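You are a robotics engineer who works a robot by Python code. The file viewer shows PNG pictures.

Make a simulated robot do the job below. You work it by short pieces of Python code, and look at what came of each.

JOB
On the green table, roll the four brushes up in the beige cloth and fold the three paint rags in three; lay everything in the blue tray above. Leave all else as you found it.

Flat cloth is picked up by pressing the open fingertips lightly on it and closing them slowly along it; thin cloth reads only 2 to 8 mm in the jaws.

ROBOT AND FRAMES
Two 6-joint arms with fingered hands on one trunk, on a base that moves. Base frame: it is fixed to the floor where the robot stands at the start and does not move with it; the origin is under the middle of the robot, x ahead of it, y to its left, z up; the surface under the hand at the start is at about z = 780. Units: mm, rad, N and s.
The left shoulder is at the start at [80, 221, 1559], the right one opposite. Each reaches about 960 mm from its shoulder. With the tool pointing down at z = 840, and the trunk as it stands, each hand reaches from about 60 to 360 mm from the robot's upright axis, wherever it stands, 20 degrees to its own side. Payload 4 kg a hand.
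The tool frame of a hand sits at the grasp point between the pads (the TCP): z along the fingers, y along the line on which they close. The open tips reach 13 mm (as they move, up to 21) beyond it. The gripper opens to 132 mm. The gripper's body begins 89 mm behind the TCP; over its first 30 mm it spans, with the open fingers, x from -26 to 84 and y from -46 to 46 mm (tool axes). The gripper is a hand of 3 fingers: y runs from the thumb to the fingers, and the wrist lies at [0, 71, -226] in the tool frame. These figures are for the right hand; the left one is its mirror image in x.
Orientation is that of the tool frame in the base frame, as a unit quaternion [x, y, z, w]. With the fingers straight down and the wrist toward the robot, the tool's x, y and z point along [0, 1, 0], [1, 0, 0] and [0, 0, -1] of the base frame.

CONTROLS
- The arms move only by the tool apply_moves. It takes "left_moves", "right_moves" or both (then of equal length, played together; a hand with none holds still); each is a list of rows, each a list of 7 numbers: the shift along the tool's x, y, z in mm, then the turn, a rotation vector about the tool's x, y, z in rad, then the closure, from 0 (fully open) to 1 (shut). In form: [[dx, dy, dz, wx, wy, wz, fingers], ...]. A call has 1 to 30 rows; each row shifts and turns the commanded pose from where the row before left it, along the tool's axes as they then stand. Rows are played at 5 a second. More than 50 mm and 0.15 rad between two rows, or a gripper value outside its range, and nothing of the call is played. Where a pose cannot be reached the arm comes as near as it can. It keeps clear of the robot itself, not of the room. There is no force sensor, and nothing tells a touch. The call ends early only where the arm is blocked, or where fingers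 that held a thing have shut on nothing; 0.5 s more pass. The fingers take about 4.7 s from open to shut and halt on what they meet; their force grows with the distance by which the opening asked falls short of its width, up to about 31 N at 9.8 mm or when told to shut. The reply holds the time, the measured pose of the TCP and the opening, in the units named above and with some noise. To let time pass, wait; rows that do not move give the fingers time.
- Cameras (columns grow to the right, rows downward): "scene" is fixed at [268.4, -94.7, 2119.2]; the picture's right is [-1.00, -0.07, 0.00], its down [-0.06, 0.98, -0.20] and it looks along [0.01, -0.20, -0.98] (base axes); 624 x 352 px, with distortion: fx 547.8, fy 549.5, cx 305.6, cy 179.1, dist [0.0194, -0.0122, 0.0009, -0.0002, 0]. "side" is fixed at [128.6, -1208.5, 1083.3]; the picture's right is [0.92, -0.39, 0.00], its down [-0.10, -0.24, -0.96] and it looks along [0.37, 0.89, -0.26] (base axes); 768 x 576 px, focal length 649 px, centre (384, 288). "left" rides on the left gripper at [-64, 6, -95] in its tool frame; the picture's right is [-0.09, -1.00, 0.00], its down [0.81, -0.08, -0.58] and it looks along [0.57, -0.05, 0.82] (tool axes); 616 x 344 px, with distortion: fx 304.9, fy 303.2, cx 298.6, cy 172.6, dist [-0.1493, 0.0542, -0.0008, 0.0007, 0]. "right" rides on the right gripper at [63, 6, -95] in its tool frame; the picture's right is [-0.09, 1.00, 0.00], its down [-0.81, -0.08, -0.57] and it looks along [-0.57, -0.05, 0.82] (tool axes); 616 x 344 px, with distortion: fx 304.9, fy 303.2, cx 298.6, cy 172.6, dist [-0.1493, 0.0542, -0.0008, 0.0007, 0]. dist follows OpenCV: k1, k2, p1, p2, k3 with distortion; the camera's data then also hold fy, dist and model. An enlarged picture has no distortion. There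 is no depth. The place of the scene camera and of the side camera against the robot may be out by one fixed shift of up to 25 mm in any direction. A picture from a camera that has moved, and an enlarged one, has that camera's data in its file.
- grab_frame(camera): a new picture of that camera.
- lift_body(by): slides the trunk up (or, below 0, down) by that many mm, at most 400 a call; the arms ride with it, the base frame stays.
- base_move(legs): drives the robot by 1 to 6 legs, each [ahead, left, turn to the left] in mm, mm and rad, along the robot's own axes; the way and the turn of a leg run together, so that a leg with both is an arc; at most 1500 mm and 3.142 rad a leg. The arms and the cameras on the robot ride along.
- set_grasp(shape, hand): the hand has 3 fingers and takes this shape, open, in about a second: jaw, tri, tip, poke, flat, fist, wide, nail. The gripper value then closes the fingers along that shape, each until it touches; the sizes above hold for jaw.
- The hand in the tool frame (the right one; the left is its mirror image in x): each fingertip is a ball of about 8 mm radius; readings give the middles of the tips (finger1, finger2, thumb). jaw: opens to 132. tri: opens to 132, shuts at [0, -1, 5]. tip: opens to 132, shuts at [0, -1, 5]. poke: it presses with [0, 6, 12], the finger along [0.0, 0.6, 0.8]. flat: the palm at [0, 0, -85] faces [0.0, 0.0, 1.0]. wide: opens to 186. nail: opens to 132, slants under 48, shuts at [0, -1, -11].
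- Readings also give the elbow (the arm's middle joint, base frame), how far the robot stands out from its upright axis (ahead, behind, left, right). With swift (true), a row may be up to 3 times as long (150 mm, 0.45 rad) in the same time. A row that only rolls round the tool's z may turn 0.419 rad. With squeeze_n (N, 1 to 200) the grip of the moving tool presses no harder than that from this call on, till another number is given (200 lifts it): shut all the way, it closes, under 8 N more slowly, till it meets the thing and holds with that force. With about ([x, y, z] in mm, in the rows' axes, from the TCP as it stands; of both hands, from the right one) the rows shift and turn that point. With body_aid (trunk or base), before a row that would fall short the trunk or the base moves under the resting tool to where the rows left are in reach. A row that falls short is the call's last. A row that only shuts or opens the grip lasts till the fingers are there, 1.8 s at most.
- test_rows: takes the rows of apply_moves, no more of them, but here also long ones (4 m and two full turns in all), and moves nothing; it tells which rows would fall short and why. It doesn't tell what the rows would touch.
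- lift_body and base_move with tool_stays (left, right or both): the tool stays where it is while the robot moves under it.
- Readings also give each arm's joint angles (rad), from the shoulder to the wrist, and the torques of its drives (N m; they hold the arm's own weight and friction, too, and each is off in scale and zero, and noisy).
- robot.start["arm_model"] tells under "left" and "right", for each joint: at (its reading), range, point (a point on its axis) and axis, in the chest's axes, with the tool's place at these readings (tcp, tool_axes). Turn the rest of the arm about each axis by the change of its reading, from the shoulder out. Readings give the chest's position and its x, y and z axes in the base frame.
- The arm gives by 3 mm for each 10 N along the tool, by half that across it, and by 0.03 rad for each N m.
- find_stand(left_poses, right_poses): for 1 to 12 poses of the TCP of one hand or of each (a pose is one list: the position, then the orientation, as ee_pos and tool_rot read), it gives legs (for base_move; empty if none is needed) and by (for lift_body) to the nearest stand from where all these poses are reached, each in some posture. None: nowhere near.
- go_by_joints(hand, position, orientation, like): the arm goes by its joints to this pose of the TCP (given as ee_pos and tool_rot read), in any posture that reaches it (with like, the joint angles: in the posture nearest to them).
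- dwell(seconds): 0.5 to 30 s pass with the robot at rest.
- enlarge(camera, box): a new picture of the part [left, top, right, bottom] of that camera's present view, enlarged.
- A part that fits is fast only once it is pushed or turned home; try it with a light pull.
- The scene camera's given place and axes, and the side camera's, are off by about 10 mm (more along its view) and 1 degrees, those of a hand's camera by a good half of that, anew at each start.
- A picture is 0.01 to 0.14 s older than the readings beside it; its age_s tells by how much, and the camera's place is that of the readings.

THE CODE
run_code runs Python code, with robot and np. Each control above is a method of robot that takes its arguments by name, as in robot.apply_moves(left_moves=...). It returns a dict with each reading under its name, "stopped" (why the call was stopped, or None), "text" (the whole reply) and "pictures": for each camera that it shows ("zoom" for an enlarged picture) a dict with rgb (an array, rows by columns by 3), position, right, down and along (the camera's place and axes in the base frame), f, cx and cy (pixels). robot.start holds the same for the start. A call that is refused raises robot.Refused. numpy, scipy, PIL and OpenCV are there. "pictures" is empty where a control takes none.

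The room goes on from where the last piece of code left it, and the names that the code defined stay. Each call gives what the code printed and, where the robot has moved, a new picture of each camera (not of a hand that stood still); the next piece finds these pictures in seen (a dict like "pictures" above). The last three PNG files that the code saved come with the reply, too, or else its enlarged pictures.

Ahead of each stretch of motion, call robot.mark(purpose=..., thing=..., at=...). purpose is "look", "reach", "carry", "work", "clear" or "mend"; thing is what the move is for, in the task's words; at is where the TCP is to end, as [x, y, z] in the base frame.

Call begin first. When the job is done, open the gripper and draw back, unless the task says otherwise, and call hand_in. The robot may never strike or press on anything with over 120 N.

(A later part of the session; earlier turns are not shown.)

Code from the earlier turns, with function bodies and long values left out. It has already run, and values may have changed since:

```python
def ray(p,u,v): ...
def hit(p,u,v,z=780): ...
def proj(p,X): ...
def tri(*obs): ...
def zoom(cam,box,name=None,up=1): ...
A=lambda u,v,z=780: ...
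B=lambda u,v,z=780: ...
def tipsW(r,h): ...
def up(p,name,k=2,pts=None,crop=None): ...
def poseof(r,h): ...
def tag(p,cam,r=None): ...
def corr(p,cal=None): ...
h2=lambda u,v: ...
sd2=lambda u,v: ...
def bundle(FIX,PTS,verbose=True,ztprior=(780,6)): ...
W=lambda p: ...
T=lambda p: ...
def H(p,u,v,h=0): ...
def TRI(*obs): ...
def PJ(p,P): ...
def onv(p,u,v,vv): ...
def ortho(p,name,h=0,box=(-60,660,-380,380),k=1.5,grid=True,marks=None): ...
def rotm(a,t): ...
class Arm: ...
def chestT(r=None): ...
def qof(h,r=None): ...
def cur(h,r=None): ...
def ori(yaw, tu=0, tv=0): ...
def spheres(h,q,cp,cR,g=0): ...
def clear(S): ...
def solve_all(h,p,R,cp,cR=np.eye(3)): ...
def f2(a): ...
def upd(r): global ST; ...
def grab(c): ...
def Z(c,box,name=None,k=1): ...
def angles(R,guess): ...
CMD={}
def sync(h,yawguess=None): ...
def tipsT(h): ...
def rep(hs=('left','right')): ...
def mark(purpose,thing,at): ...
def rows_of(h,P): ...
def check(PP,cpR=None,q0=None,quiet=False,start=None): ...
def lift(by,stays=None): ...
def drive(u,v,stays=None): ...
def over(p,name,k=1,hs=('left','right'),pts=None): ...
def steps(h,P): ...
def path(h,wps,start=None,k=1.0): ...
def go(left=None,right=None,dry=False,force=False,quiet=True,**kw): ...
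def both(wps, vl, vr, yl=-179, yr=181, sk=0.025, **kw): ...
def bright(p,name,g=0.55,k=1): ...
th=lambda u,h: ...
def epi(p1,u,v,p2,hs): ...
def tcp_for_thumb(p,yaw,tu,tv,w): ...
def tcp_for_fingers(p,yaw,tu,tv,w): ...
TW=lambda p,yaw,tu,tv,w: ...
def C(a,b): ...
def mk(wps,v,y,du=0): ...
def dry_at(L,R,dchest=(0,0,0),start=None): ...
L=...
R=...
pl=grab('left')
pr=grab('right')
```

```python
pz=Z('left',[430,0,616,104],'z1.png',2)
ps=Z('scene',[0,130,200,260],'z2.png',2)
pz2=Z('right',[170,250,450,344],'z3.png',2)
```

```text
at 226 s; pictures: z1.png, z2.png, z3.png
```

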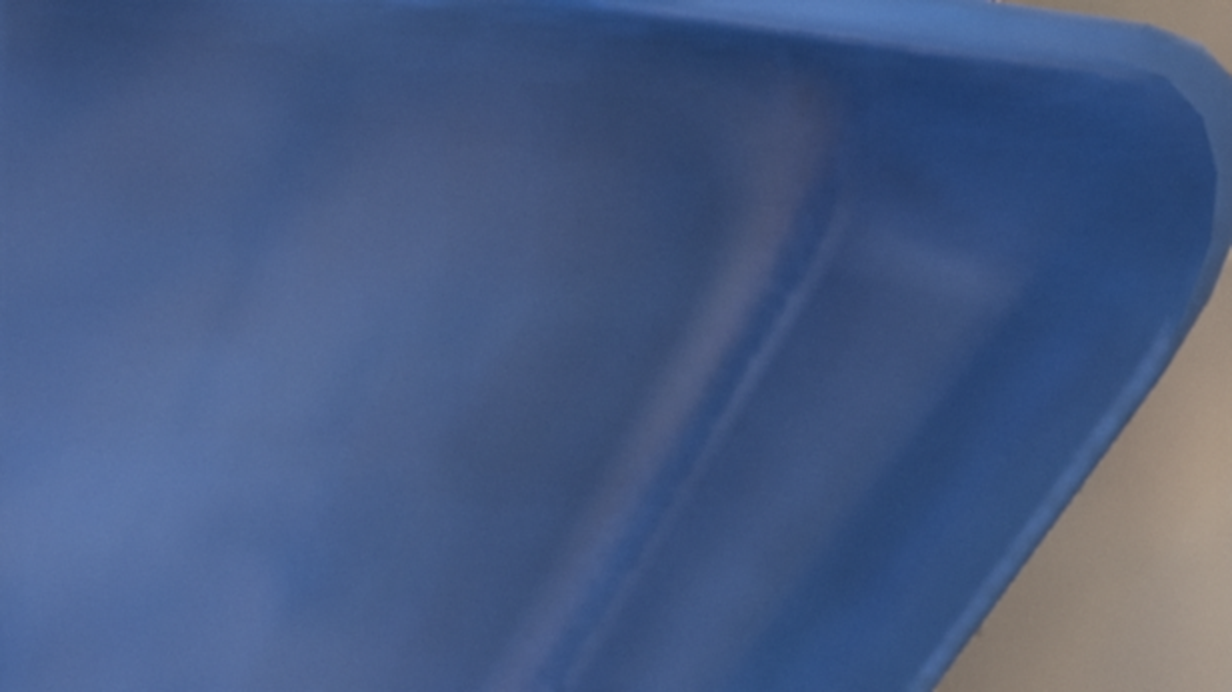

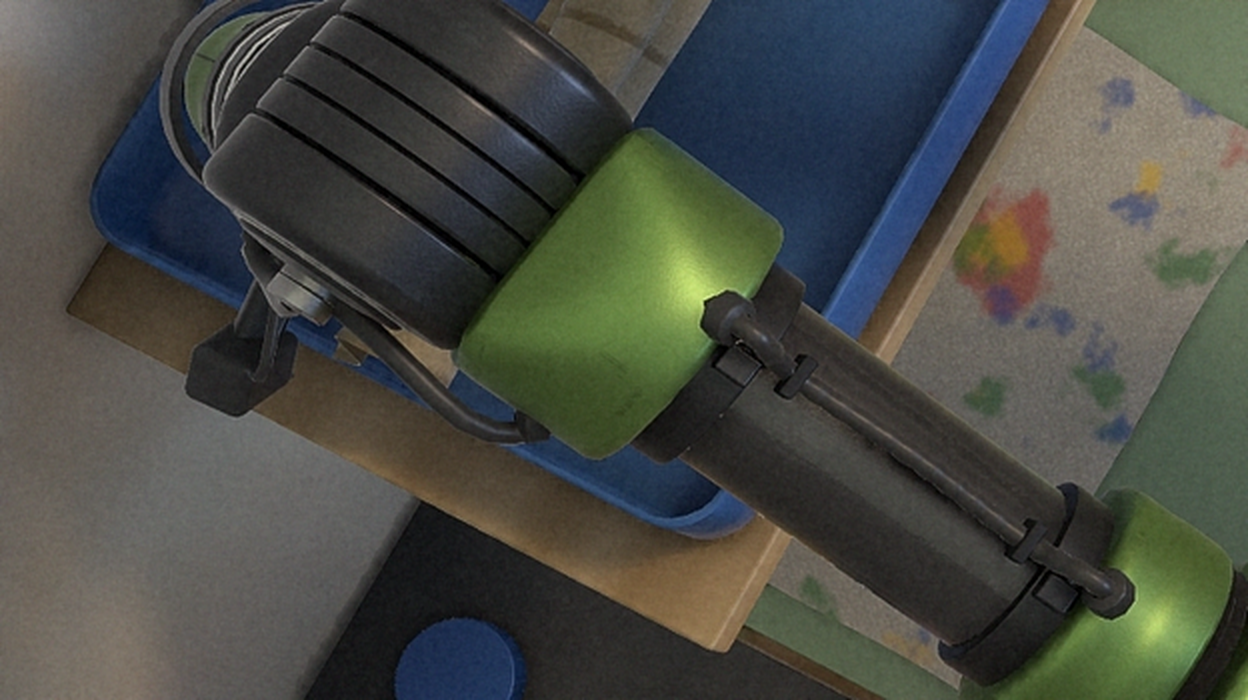

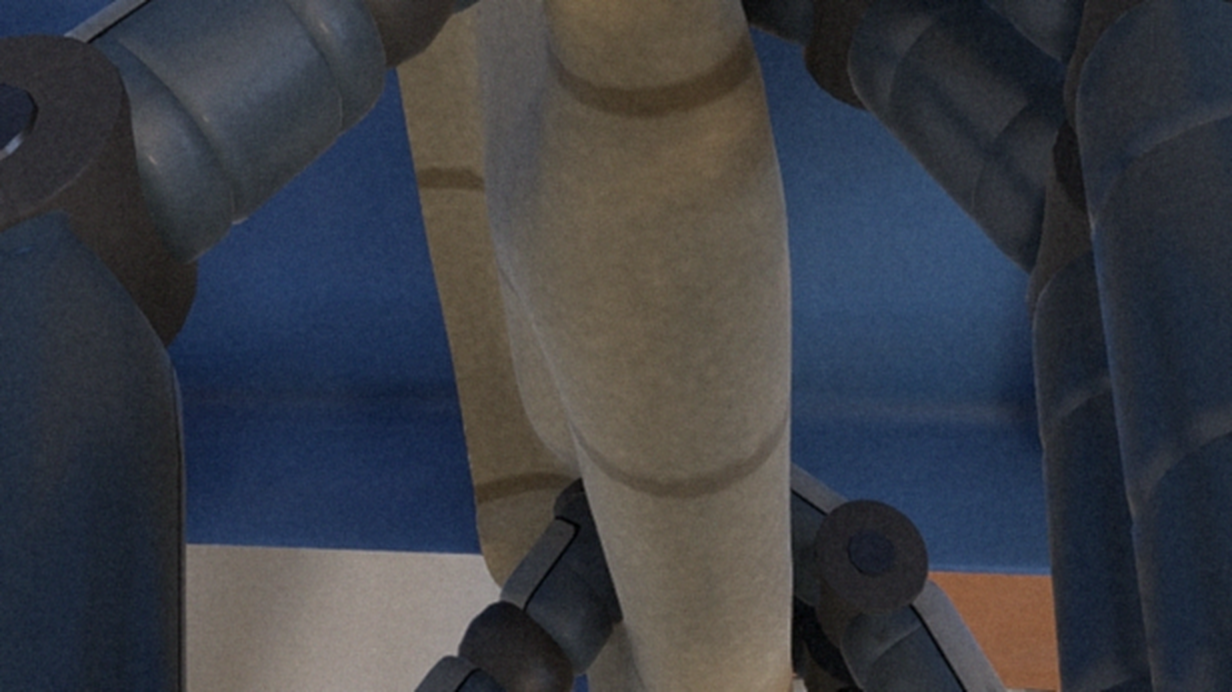

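```python
L=[(3,[468,193,362,-178.3,4,0,0]),(3,[497,193,346,-178.3,4,0,0]),(3,[528,193,337,-178.3,4,0,0])]
R=[(3,[468,54.7,362,180.7,4,0,0]),(3,[497,54.7,346,180.7,4,0,0]),(3,[528,54.7,337,180.7,4,0,0])]
go(left=L,right=R,quiet=False)
rep()
ps=Z('scene',[0,60,200,230],'z1.png',2)
pl=grab('left');pr=grab('right')
bright(pl,'z2.png',0.6,2);bright(pr,'z3.png',0.6,2)
```

```text
left n 9 step 13 0.000 unreach [] margin [1.70 1.25 0.85 2.70 0.69 0.05] |q5|min 1.04 dq 0.10 clear 28 knuckle/wall @8 qend [-0.15 0.91 0.88 -0.16 -1.04 -2.91]
right n 9 step 13 0.000 unreach [] margin [1.52 1.12 0.59 2.63 0.75 0.15] |q5|min 0.93 dq 0.13 clear 28 knuckle/wall @8 qend [-0.30 1.04 0.63 -0.23 -0.93 -2.80]
arms 12 wrist/wrist @1
left at [527.8 192.9 339.3] [-178.3    4.1   -0.2] cmd [ 528.   193.   337.  -178.3    4.     0.     0. ] w 12.0 tips [516.2 204.6 334.9] [514.5 180.5 334.4] [535.7 192.8 338.5]
right at [529.8  55.6 340.6] [181.    4.2  -0.2] cmd [528.   54.7 337.  180.7   4.    0.    0. ] w 8.4 tips [519.9  43.7 334.9] [519.3  67.2 334.8] [539.7  55.7 339.1]
t 228.4 chest [-290.3   82.4  719.7]
at 229 s; pictures: scene, right, left, side, z1.png, z2.png, z3.png
```

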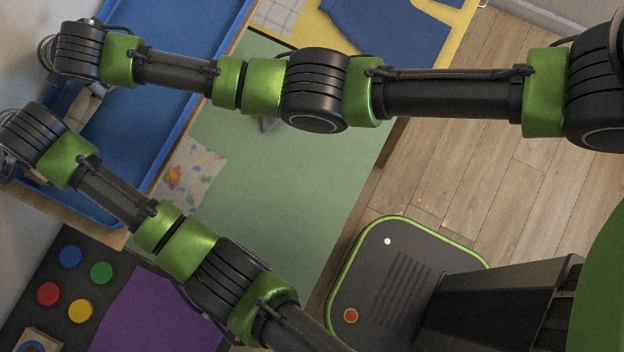

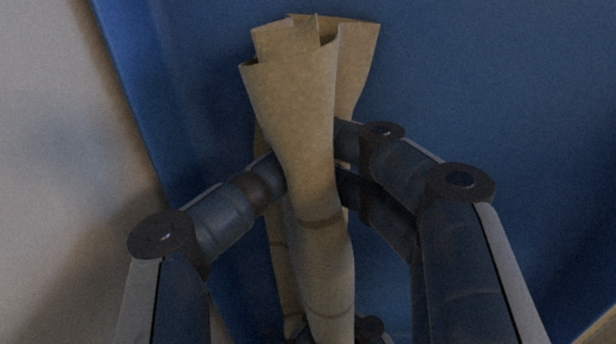

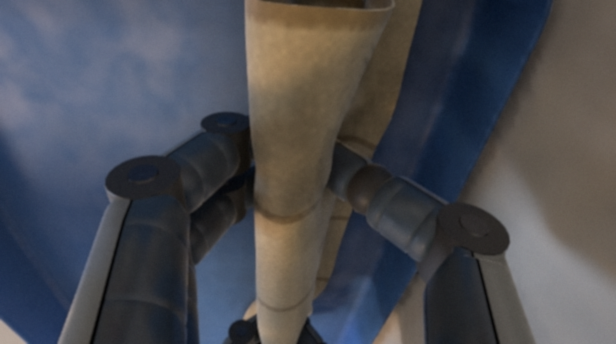

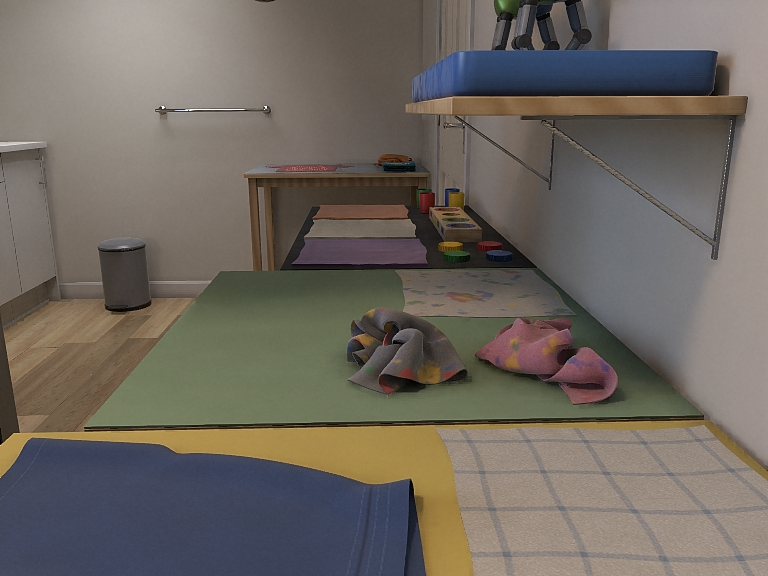

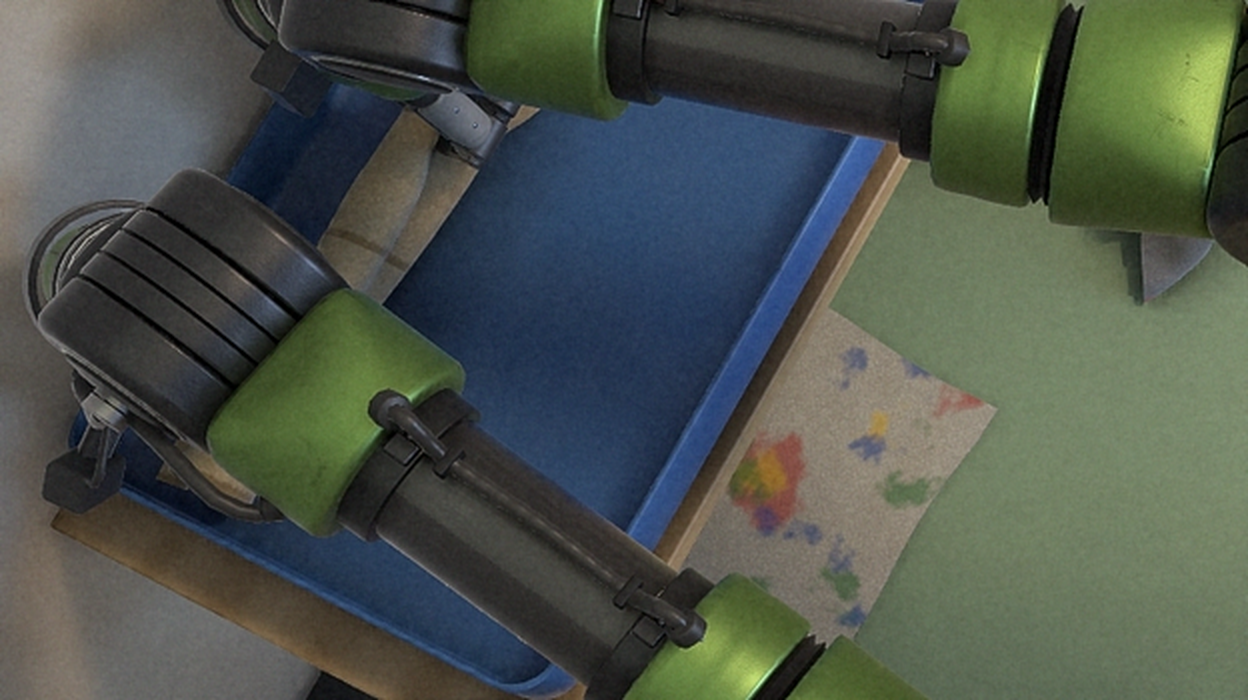

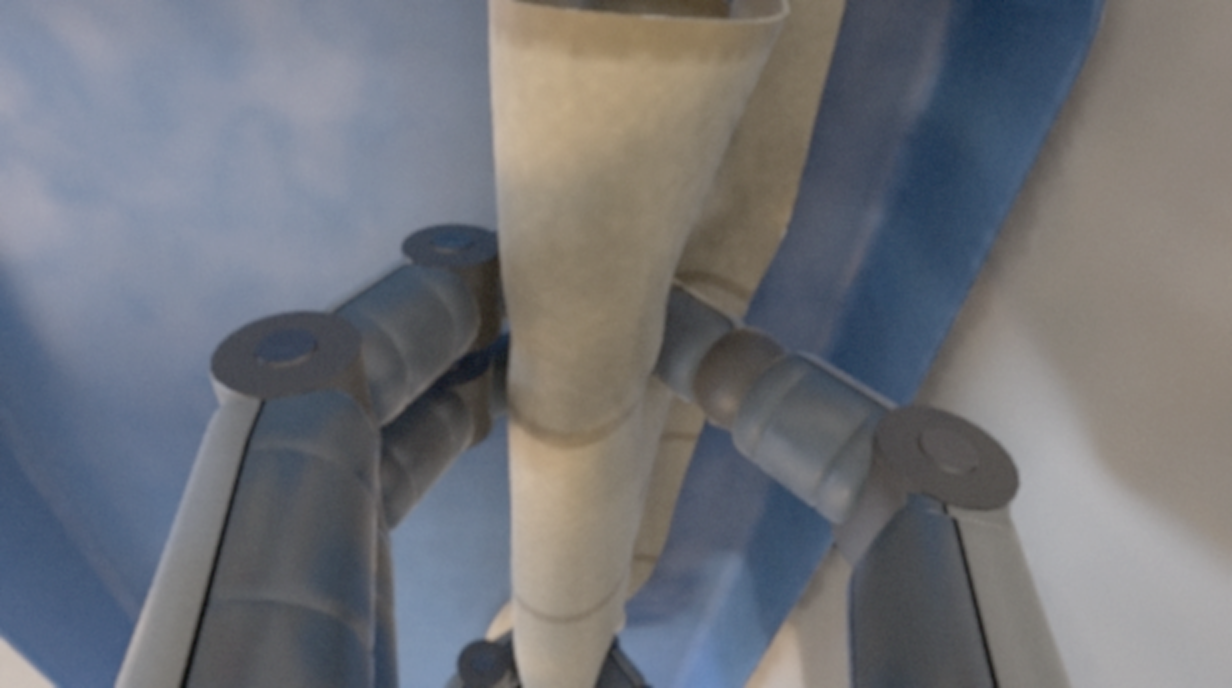

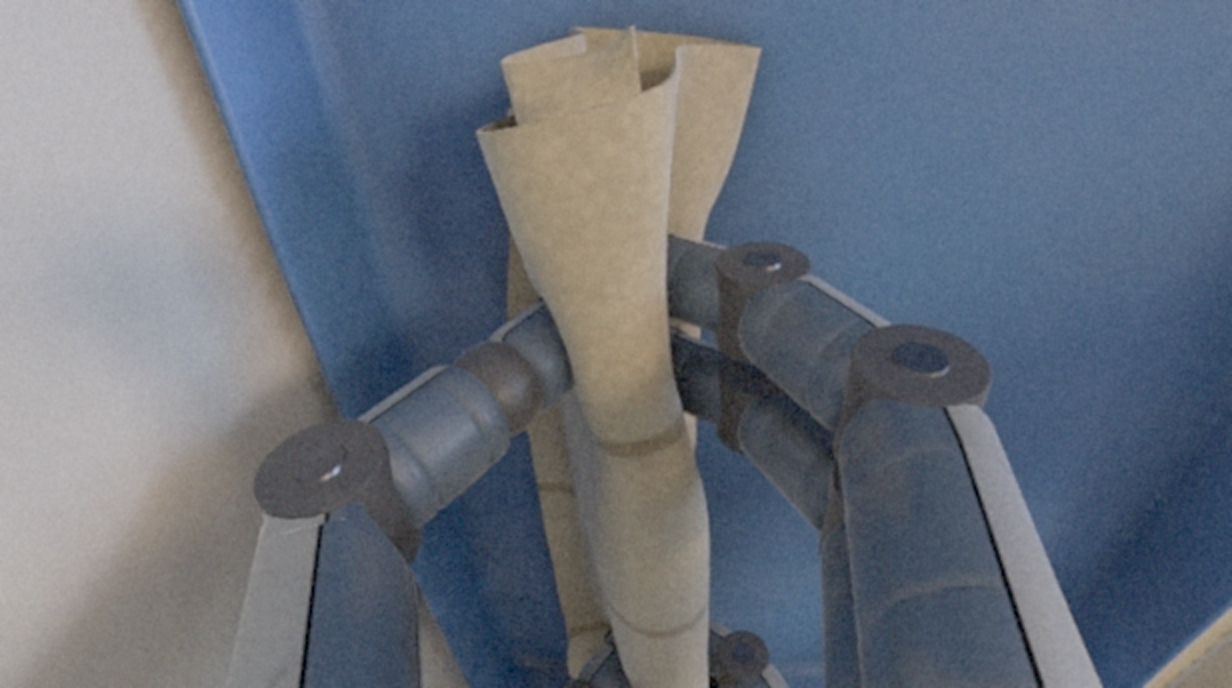

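```python
mark('clear','roll of brushes',[440,124,450])
wp=[(4,[536,339,8,18]),(4,[550,345,17,31]),(3,[552,385,18,36]),(4,[470,440,8,36])]
go(left=mk(wp,193,-178.3),right=mk(wp,54.7,180.7),quiet=False)
rep()
ps=Z('scene',[0,60,200,230],'z1.png',2)
pl=grab('left');pr=grab('right')
bright(pl,'z2.png',0.6,2);bright(pr,'z3.png',0.6,2)
```

```text
left n 15 step 33 0.060 unreach [] margin [1.69 1.26 0.85 2.64 0.62 0.04] |q5|min 0.86 dq 0.15 clear 10 knuckle/wall @10 qend [-0.17 0.79 1.42 -0.17 -1.38 -2.96]
right n 15 step 33 0.060 unreach [] margin [1.53 1.13 0.60 2.53 0.68 0.12] |q5|min 0.80 dq 0.16 clear 10 knuckle/wall @10 qend [-0.33 0.86 1.28 -0.23 -1.33 -2.88]
arms 12 wrist/wrist @14
left at [469.7 192.5 442.6] [-178.4    8.3   -0.1] cmd [ 470.   193.   440.  -178.3    8.     0.    36. ] w 35.2 tips [444.4 203.1 434.3] [445.  179.6 432.7] [496.9 193.6 442.2]
right at [470.3  55.4 441.6] [180.9   8.3  -0. ] cmd [470.   54.7 440.  180.7   8.    0.   36. ] w 35.6 tips [445.3  42.8 433.6] [444.7  67.4 433. ] [498.   56.1 441.2]
t 233.6 chest [-290.2   82.4  719.7]
at 234 s; pictures: scene, right, left, side, z1.png, z2.png, z3.png
```

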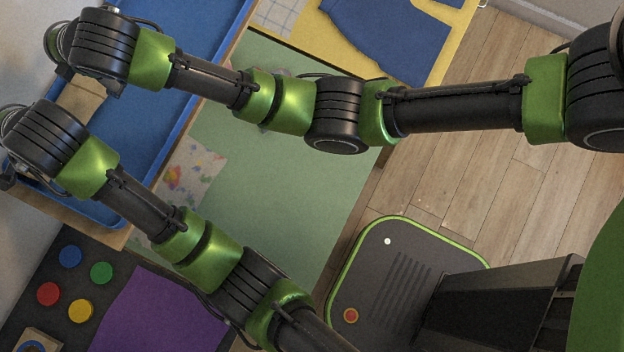

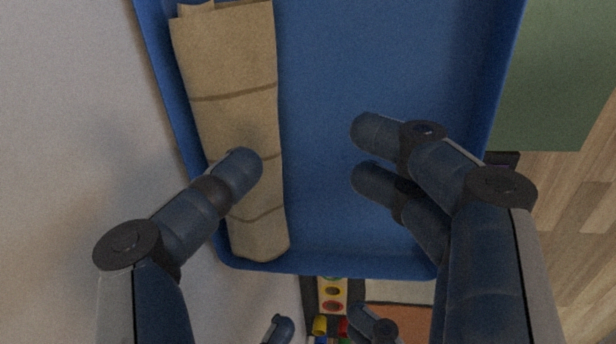

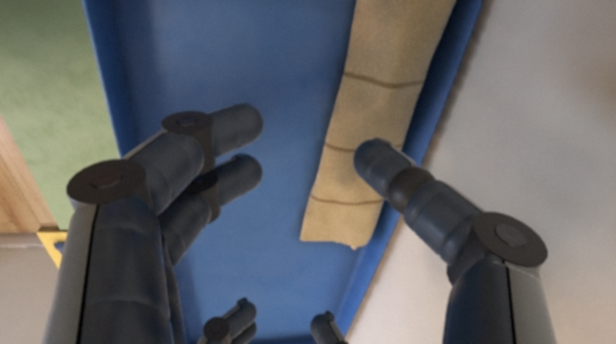

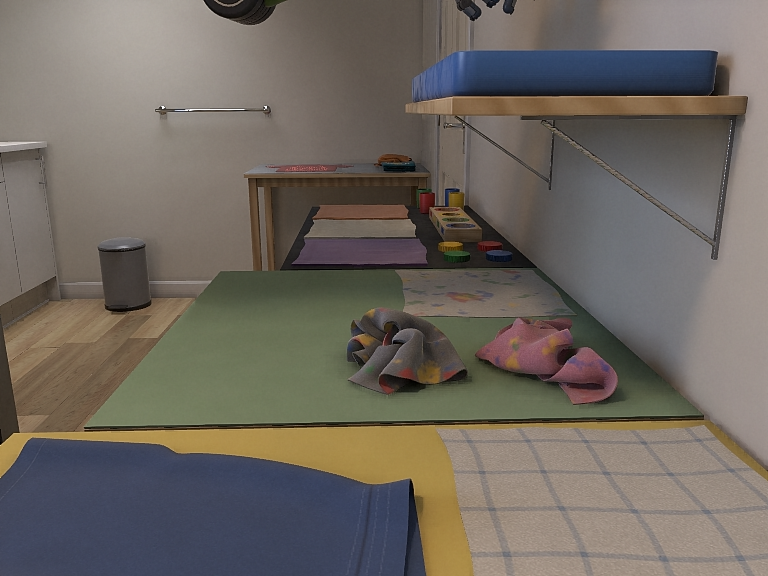

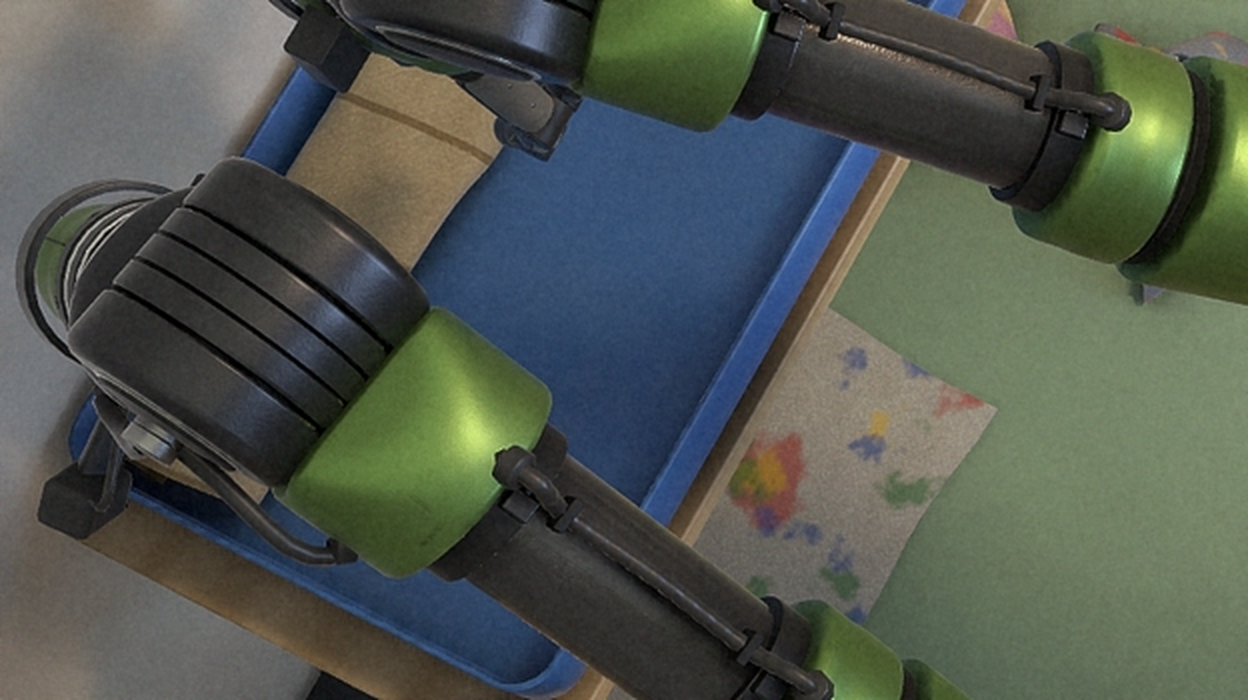

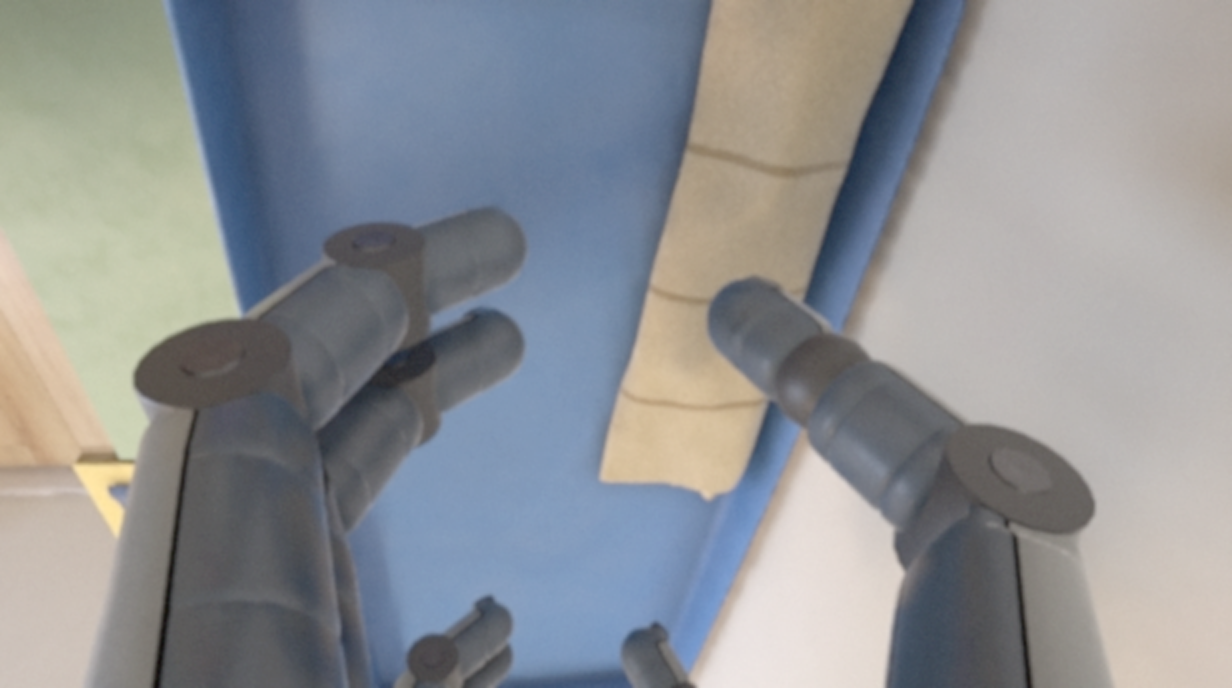

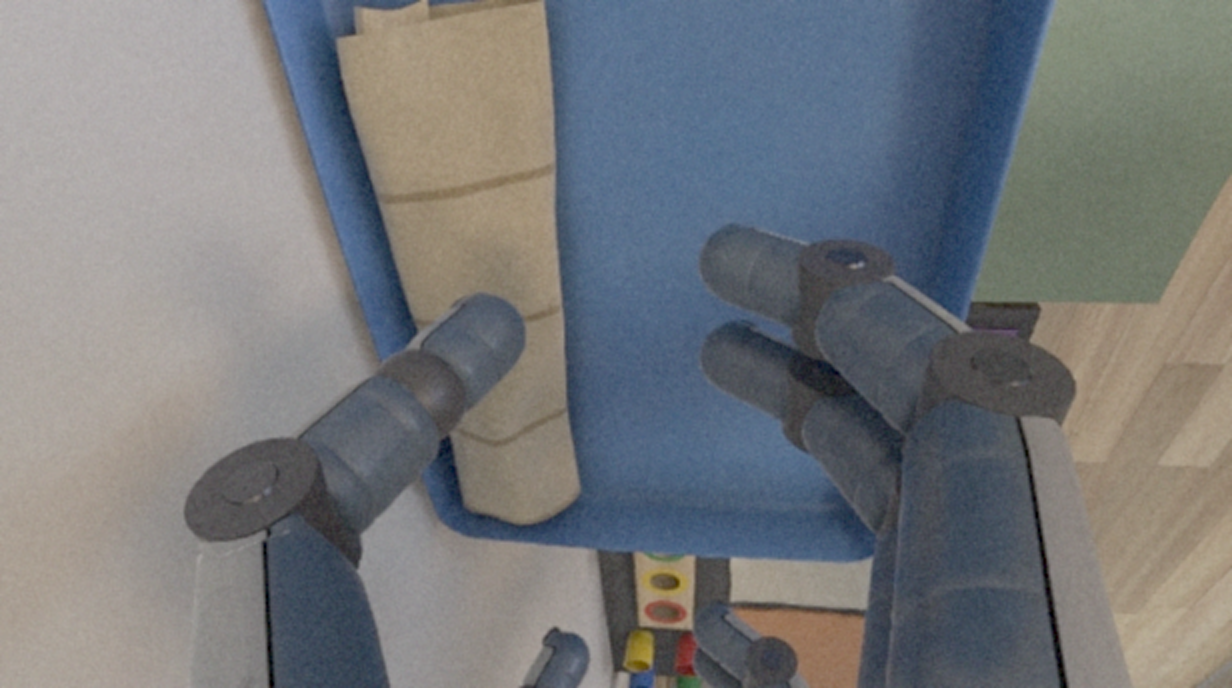

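```python
print('s1 near',TRI((pr,*h2(555,168)),(pl,*h2(622,392))),'s3 near',TRI((pr,*h2(567,412)),(pl,*h2(688,146))))
print('s1 far',TRI((pr,*h2(380,196)),(pl,*h2(765,402))),'s3 top',TRI((pr,*h2(500,441)),(pl,*h2(780,172))))
print('end R',TRI((pr,*h2(338,39)),(pl,*h2(712,498))),H(pr,*h2(544,0),310),'end L',H(pr,*h2(525,522),330))
print('tray right end',H(pl,*h2(560,676),305))
pd=Z('side',[380,240,600,340],'z1.png',1)
pd2=Z('side',[330,290,640,420],'z2.png',1)
ortho(pr,'z3.png',h=318,box=(330,620,-30,300),k=2.5)
```

```text
s1 near (array([511. ,  63.2, 311.2]), array([1.1, 1.1])) s3 near (array([519.2, 189.4, 314.9]), array([0.5, 0.5]))
s1 far (array([582.3,  66.9, 324.3]), array([0.9, 0.9])) s3 top (array([548.3, 189.6, 337.7]), array([0.2, 0.2]))
end R (array([570.4,   4.3, 335.1]), array([3.7, 3.7])) [506.7   1.4 310. ] end L [549.2 262.2 330. ]
tray right end [ 505.6 -260.3  305. ]
at 234 s; pictures: z1.png, z2.png, z3.png
```

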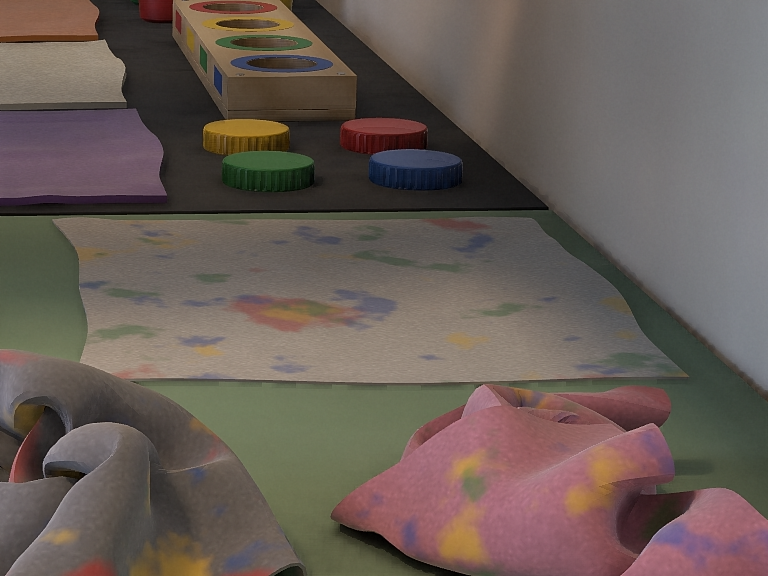

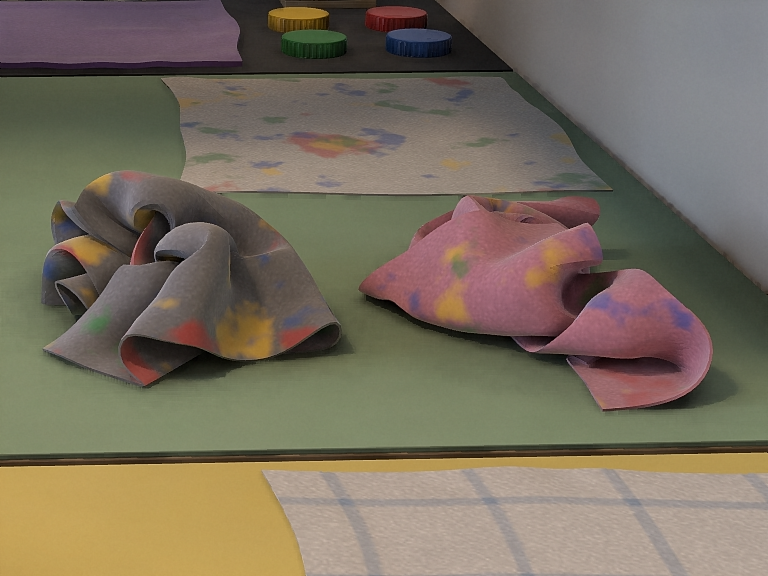

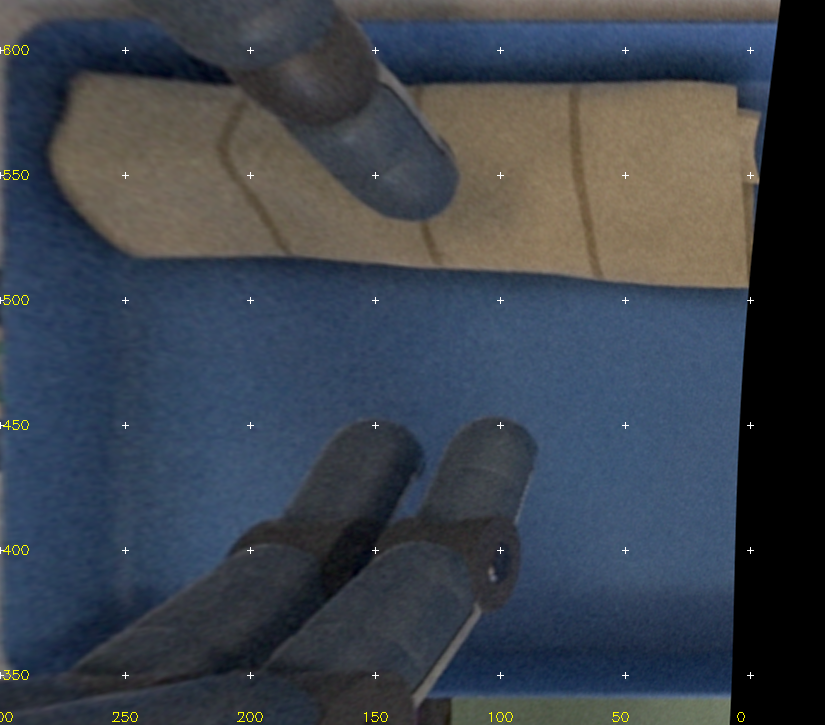

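```python
st={'left':np.array([262,250,245,-174,0,0,26.]),'right':np.array([258,52,245,180,0,0,26.])}
Lw=[(5,[275,253,100,-174,0,0,26]),(4,[343,253,36,-174,0,0,26]),(2,[343,253,13,-174,0,0,26])]
Rw=[(5,[272,52,100,176,0,0,26]),(4,[338,52,36,176,0,0,26]),(2,[338,52,13,176,0,0,26])]
dry_at(Lw,Rw,(0,0,-150),st)
go(left=[(6,[262,250,395,-174,0,0,26])],right=[(6,[258,52,395,180,0,0,26])],dry=True);
```

```text
left n 11 step 38 0.000 unreach [] margin [1.74 1.31 0.46 2.70 0.26 0.03] |q5|min 1.05 dq 0.11 clear 28 knuckle/shelf @0 qend [-0.10 0.29 1.45 -0.17 -1.05 -2.89]
right n 11 step 38 0.021 unreach [] margin [1.41 1.42 0.60 2.54 0.29 0.17] |q5|min 1.06 dq 0.11 clear 30 wrist/shelf @8 qend [-0.40 0.39 1.29 -0.33 -1.06 -2.62]
arms 65 wrist/wrist @3
left n 7 step 47 0.034 unreach [] margin [1.69 1.41 0.45 2.69 0.23 0.02] |q5|min 1.41 dq 0.15 clear 93 knuckle/wall @0 qend [-0.13 0.34 2.12 -0.17 -1.78 -2.98]
right n 7 step 46 0.030 unreach [] margin [1.41 1.34 0.59 2.58 0.26 0.12] |q5|min 1.36 dq 0.15 clear 93 knuckle/wall @0 qend [-0.46 0.43 1.98 -0.28 -1.75 -2.85]
arms 15 wrist/wrist @0
at 234 s; pictures: none, as the robot has not moved
```

```python
mark('reach','white paint rag',[340,152,36])
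go(left=[(6,[255,250,395,-174,0,0,26])],right=[(6,[252,52,395,180,0,0,26])],squeeze_n=200)
lift(-150)
for h in CMD: CMD[h][6]=26
go(left=[(5,[275,253,100,-174,0,0,26]),(4,[343,253,36,-175,0,0,26])],right=[(5,[272,52,100,177,0,0,26]),(4,[338,52,36,176,0,0,26])])
rep()
def look(sidebox=None,g=0.7):
    global pl,pr,pd
    pl=grab('left');pr=grab('right')
    if sidebox: pd=Z('side',sidebox,'z1.png',1)
    bright(pl,'z2.png',g,2);bright(pr,'z3.png',g,2)
look([330,240,600,345])
```

```text
left at [342.9 253.8  35.9] [-175.2    0.2   -0.1] cmd [ 343.  253.   36. -175.    0.    0.   26.] w 28.0 tips [321.4 264.1  31. ] [322.1 239.7  31.6] [365.2 255.3  32.1]
right at [340.1  51.8  34.7] [176.    0.1  -0.1] cmd [338.  52.  36. 176.   0.   0.  26.] w 25.2 tips [318.3  41.7  28.3] [319.1  65.6  29.1] [362.   50.2  30.8]
t 241.4 chest [-292.1   82.6  570.3]
at 241 s; pictures: scene, right, left, side, z1.png, z2.png, z3.png
```

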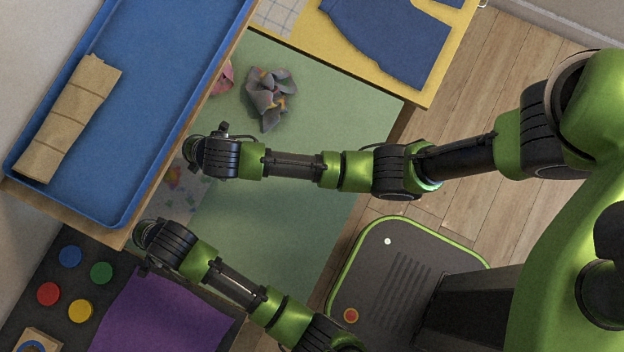

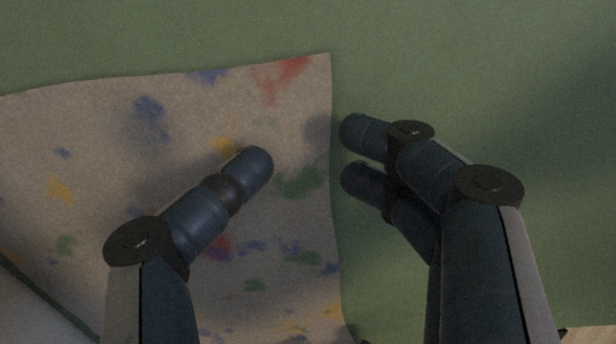

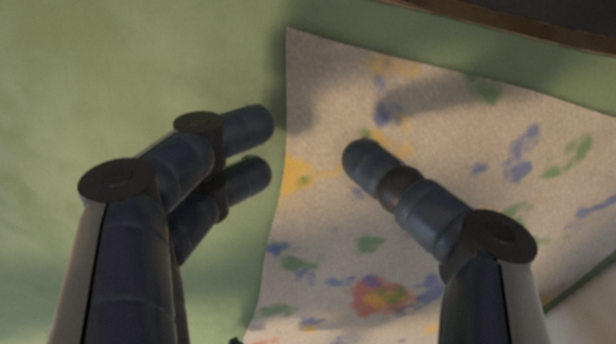

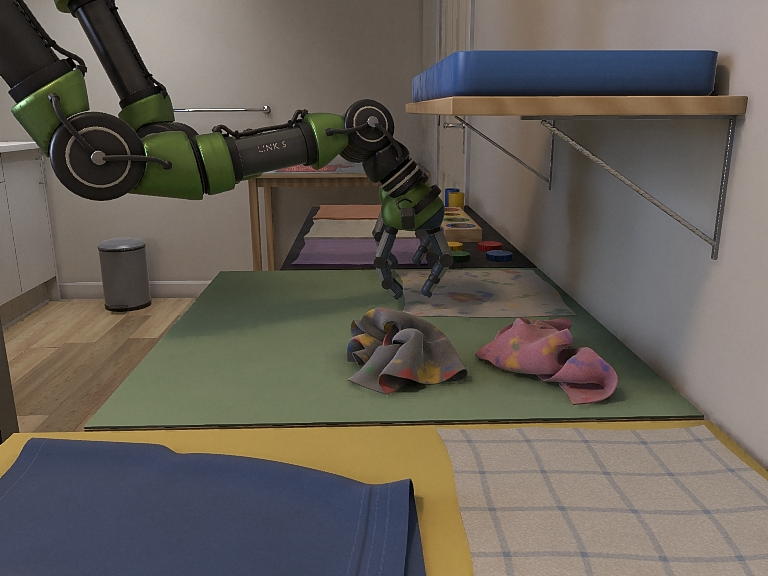

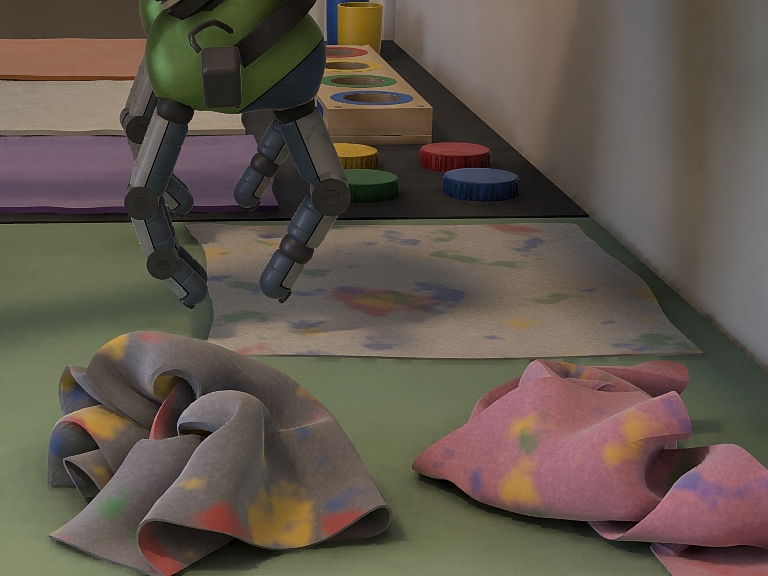

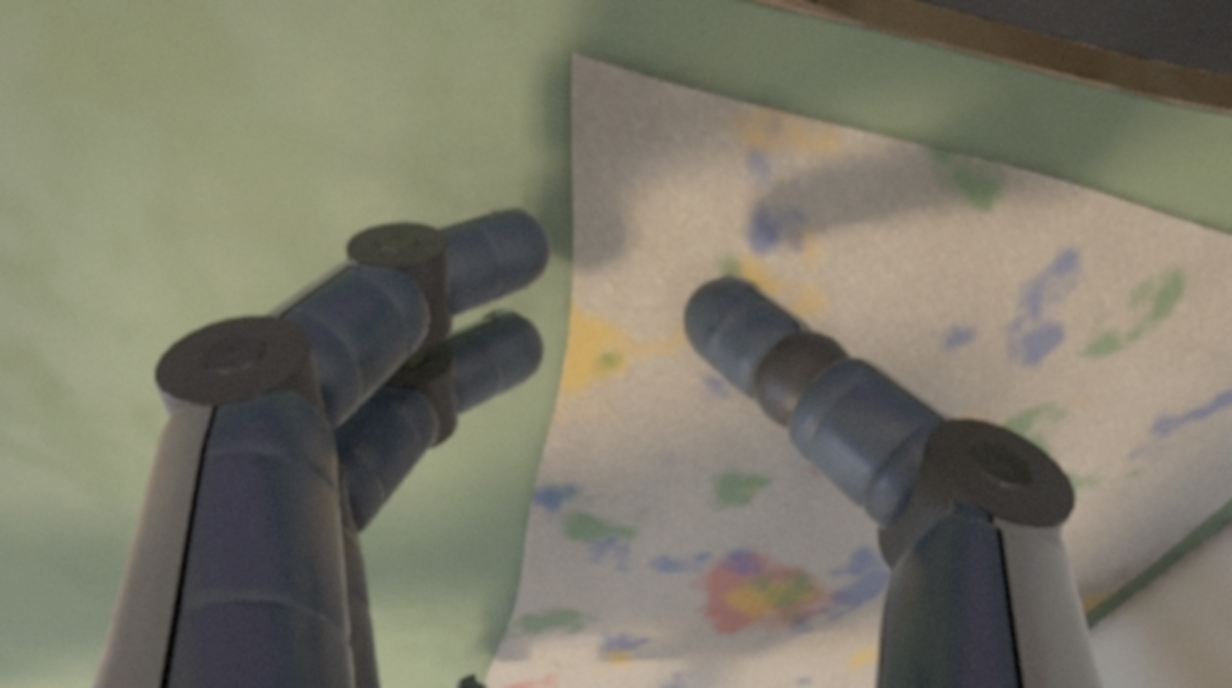

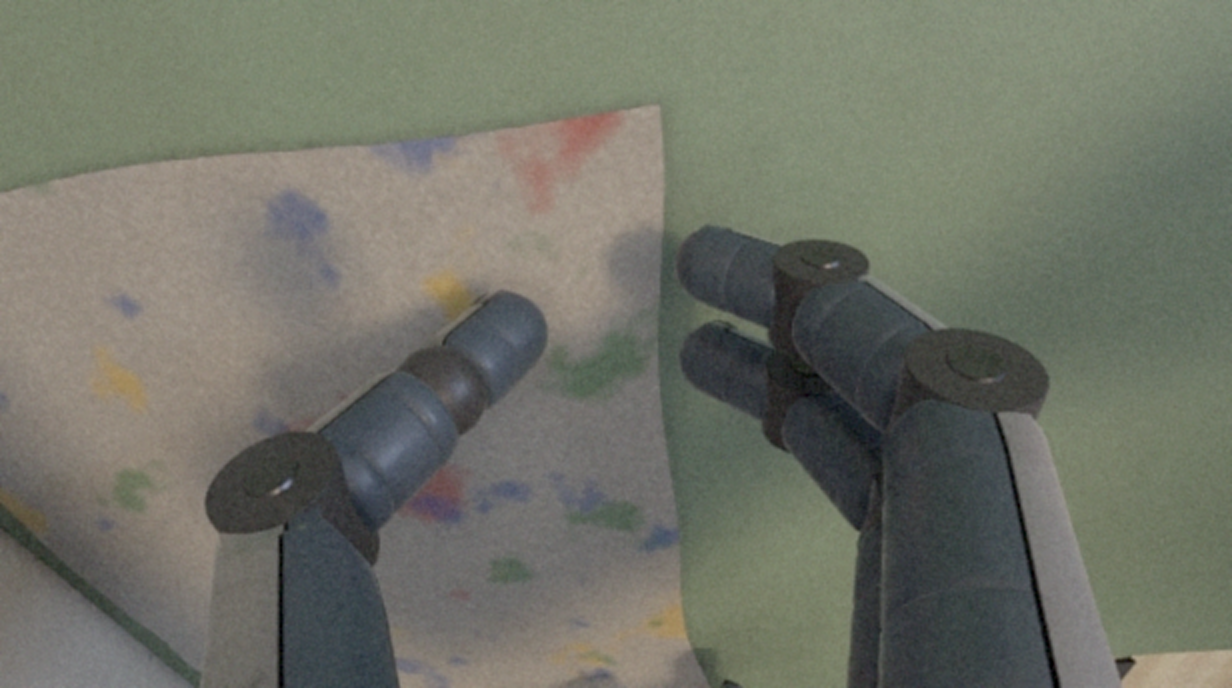

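```python
for px in [(660,105),(664,200),(661,280),(658,350),(665,430)]: print('R',H(pr,*h2(*px),1.5))
for px in [(574,52),(571,150),(573,240),(568,330),(548,420)]: print('L',H(pl,*h2(*px),1.5))
print('far corners',H(pd,703,352,1),H(pd,575,224,1),H(pd,645,280,1),H(pd,668,315,1),H(pd,610,255,1))
print('far edge R cam',[H(pr,*h2(*x),1) for x in [(0,503),(100,585),(195,675)]])
```

```text
R [323.2  15.2   1.5]
R [324.9  37.1   1.5]
R [328.   58.3   1.5]
R [331.2  79.7   1.5]
R [332.4 109.6   1.5]
L [326.8 294.9   1.5]
L [329.2 274.5   1.5]
L [332.9 253.    1.5]
L [335.4 227.2   1.5]
L [334.1 194.9   1.5]
far corners [578.8  11.    1. ] [583.6 286.9   1. ] [589.3 148.8   1. ] [581.   77.4   1. ] [584.7 206.6   1. ]
far edge R cam [array([584.1, 110.5,   1. ]), array([582. , 165.7,   1. ]), array([587.2, 246.8,   1. ])]
at 241 s; pictures: none, as the robot has not moved
```

```python
mark('reach','white paint rag',[341,152,13])
go(left=[(4,[343.5,252.5,12.7,-175,0,0,26]),(9,[None]*6+[0]),(2,[None])],
   right=[(4,[337,52,13,176,0,0,26]),(9,[None]*6+[0]),(2,[None])],squeeze_n=200)
rep()
look([340,250,490,340])
```

```text
left at [343.6 251.8  13. ] [-175.2    0.2   -0.1] cmd [ 343.5  252.5   12.7 -175.     0.     0.     0. ] w 10.6 tips [334.9 262.5  10.5] [337.4 239.   11.5] [348.9 251.9  14.7]
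right at [338.8  52.5  12.6] [176.1   0.1  -0.1] cmd [337.  52.  13. 176.   0.   0.   0.] w 10.0 tips [331.5  40.7  11. ] [332.   65.1  10. ] [344.6  51.7  12.4]
t 245.3 chest [-292.7   82.5  570.3]
at 245 s; pictures: scene, right, left, side, z1.png, z2.png, z3.png
```

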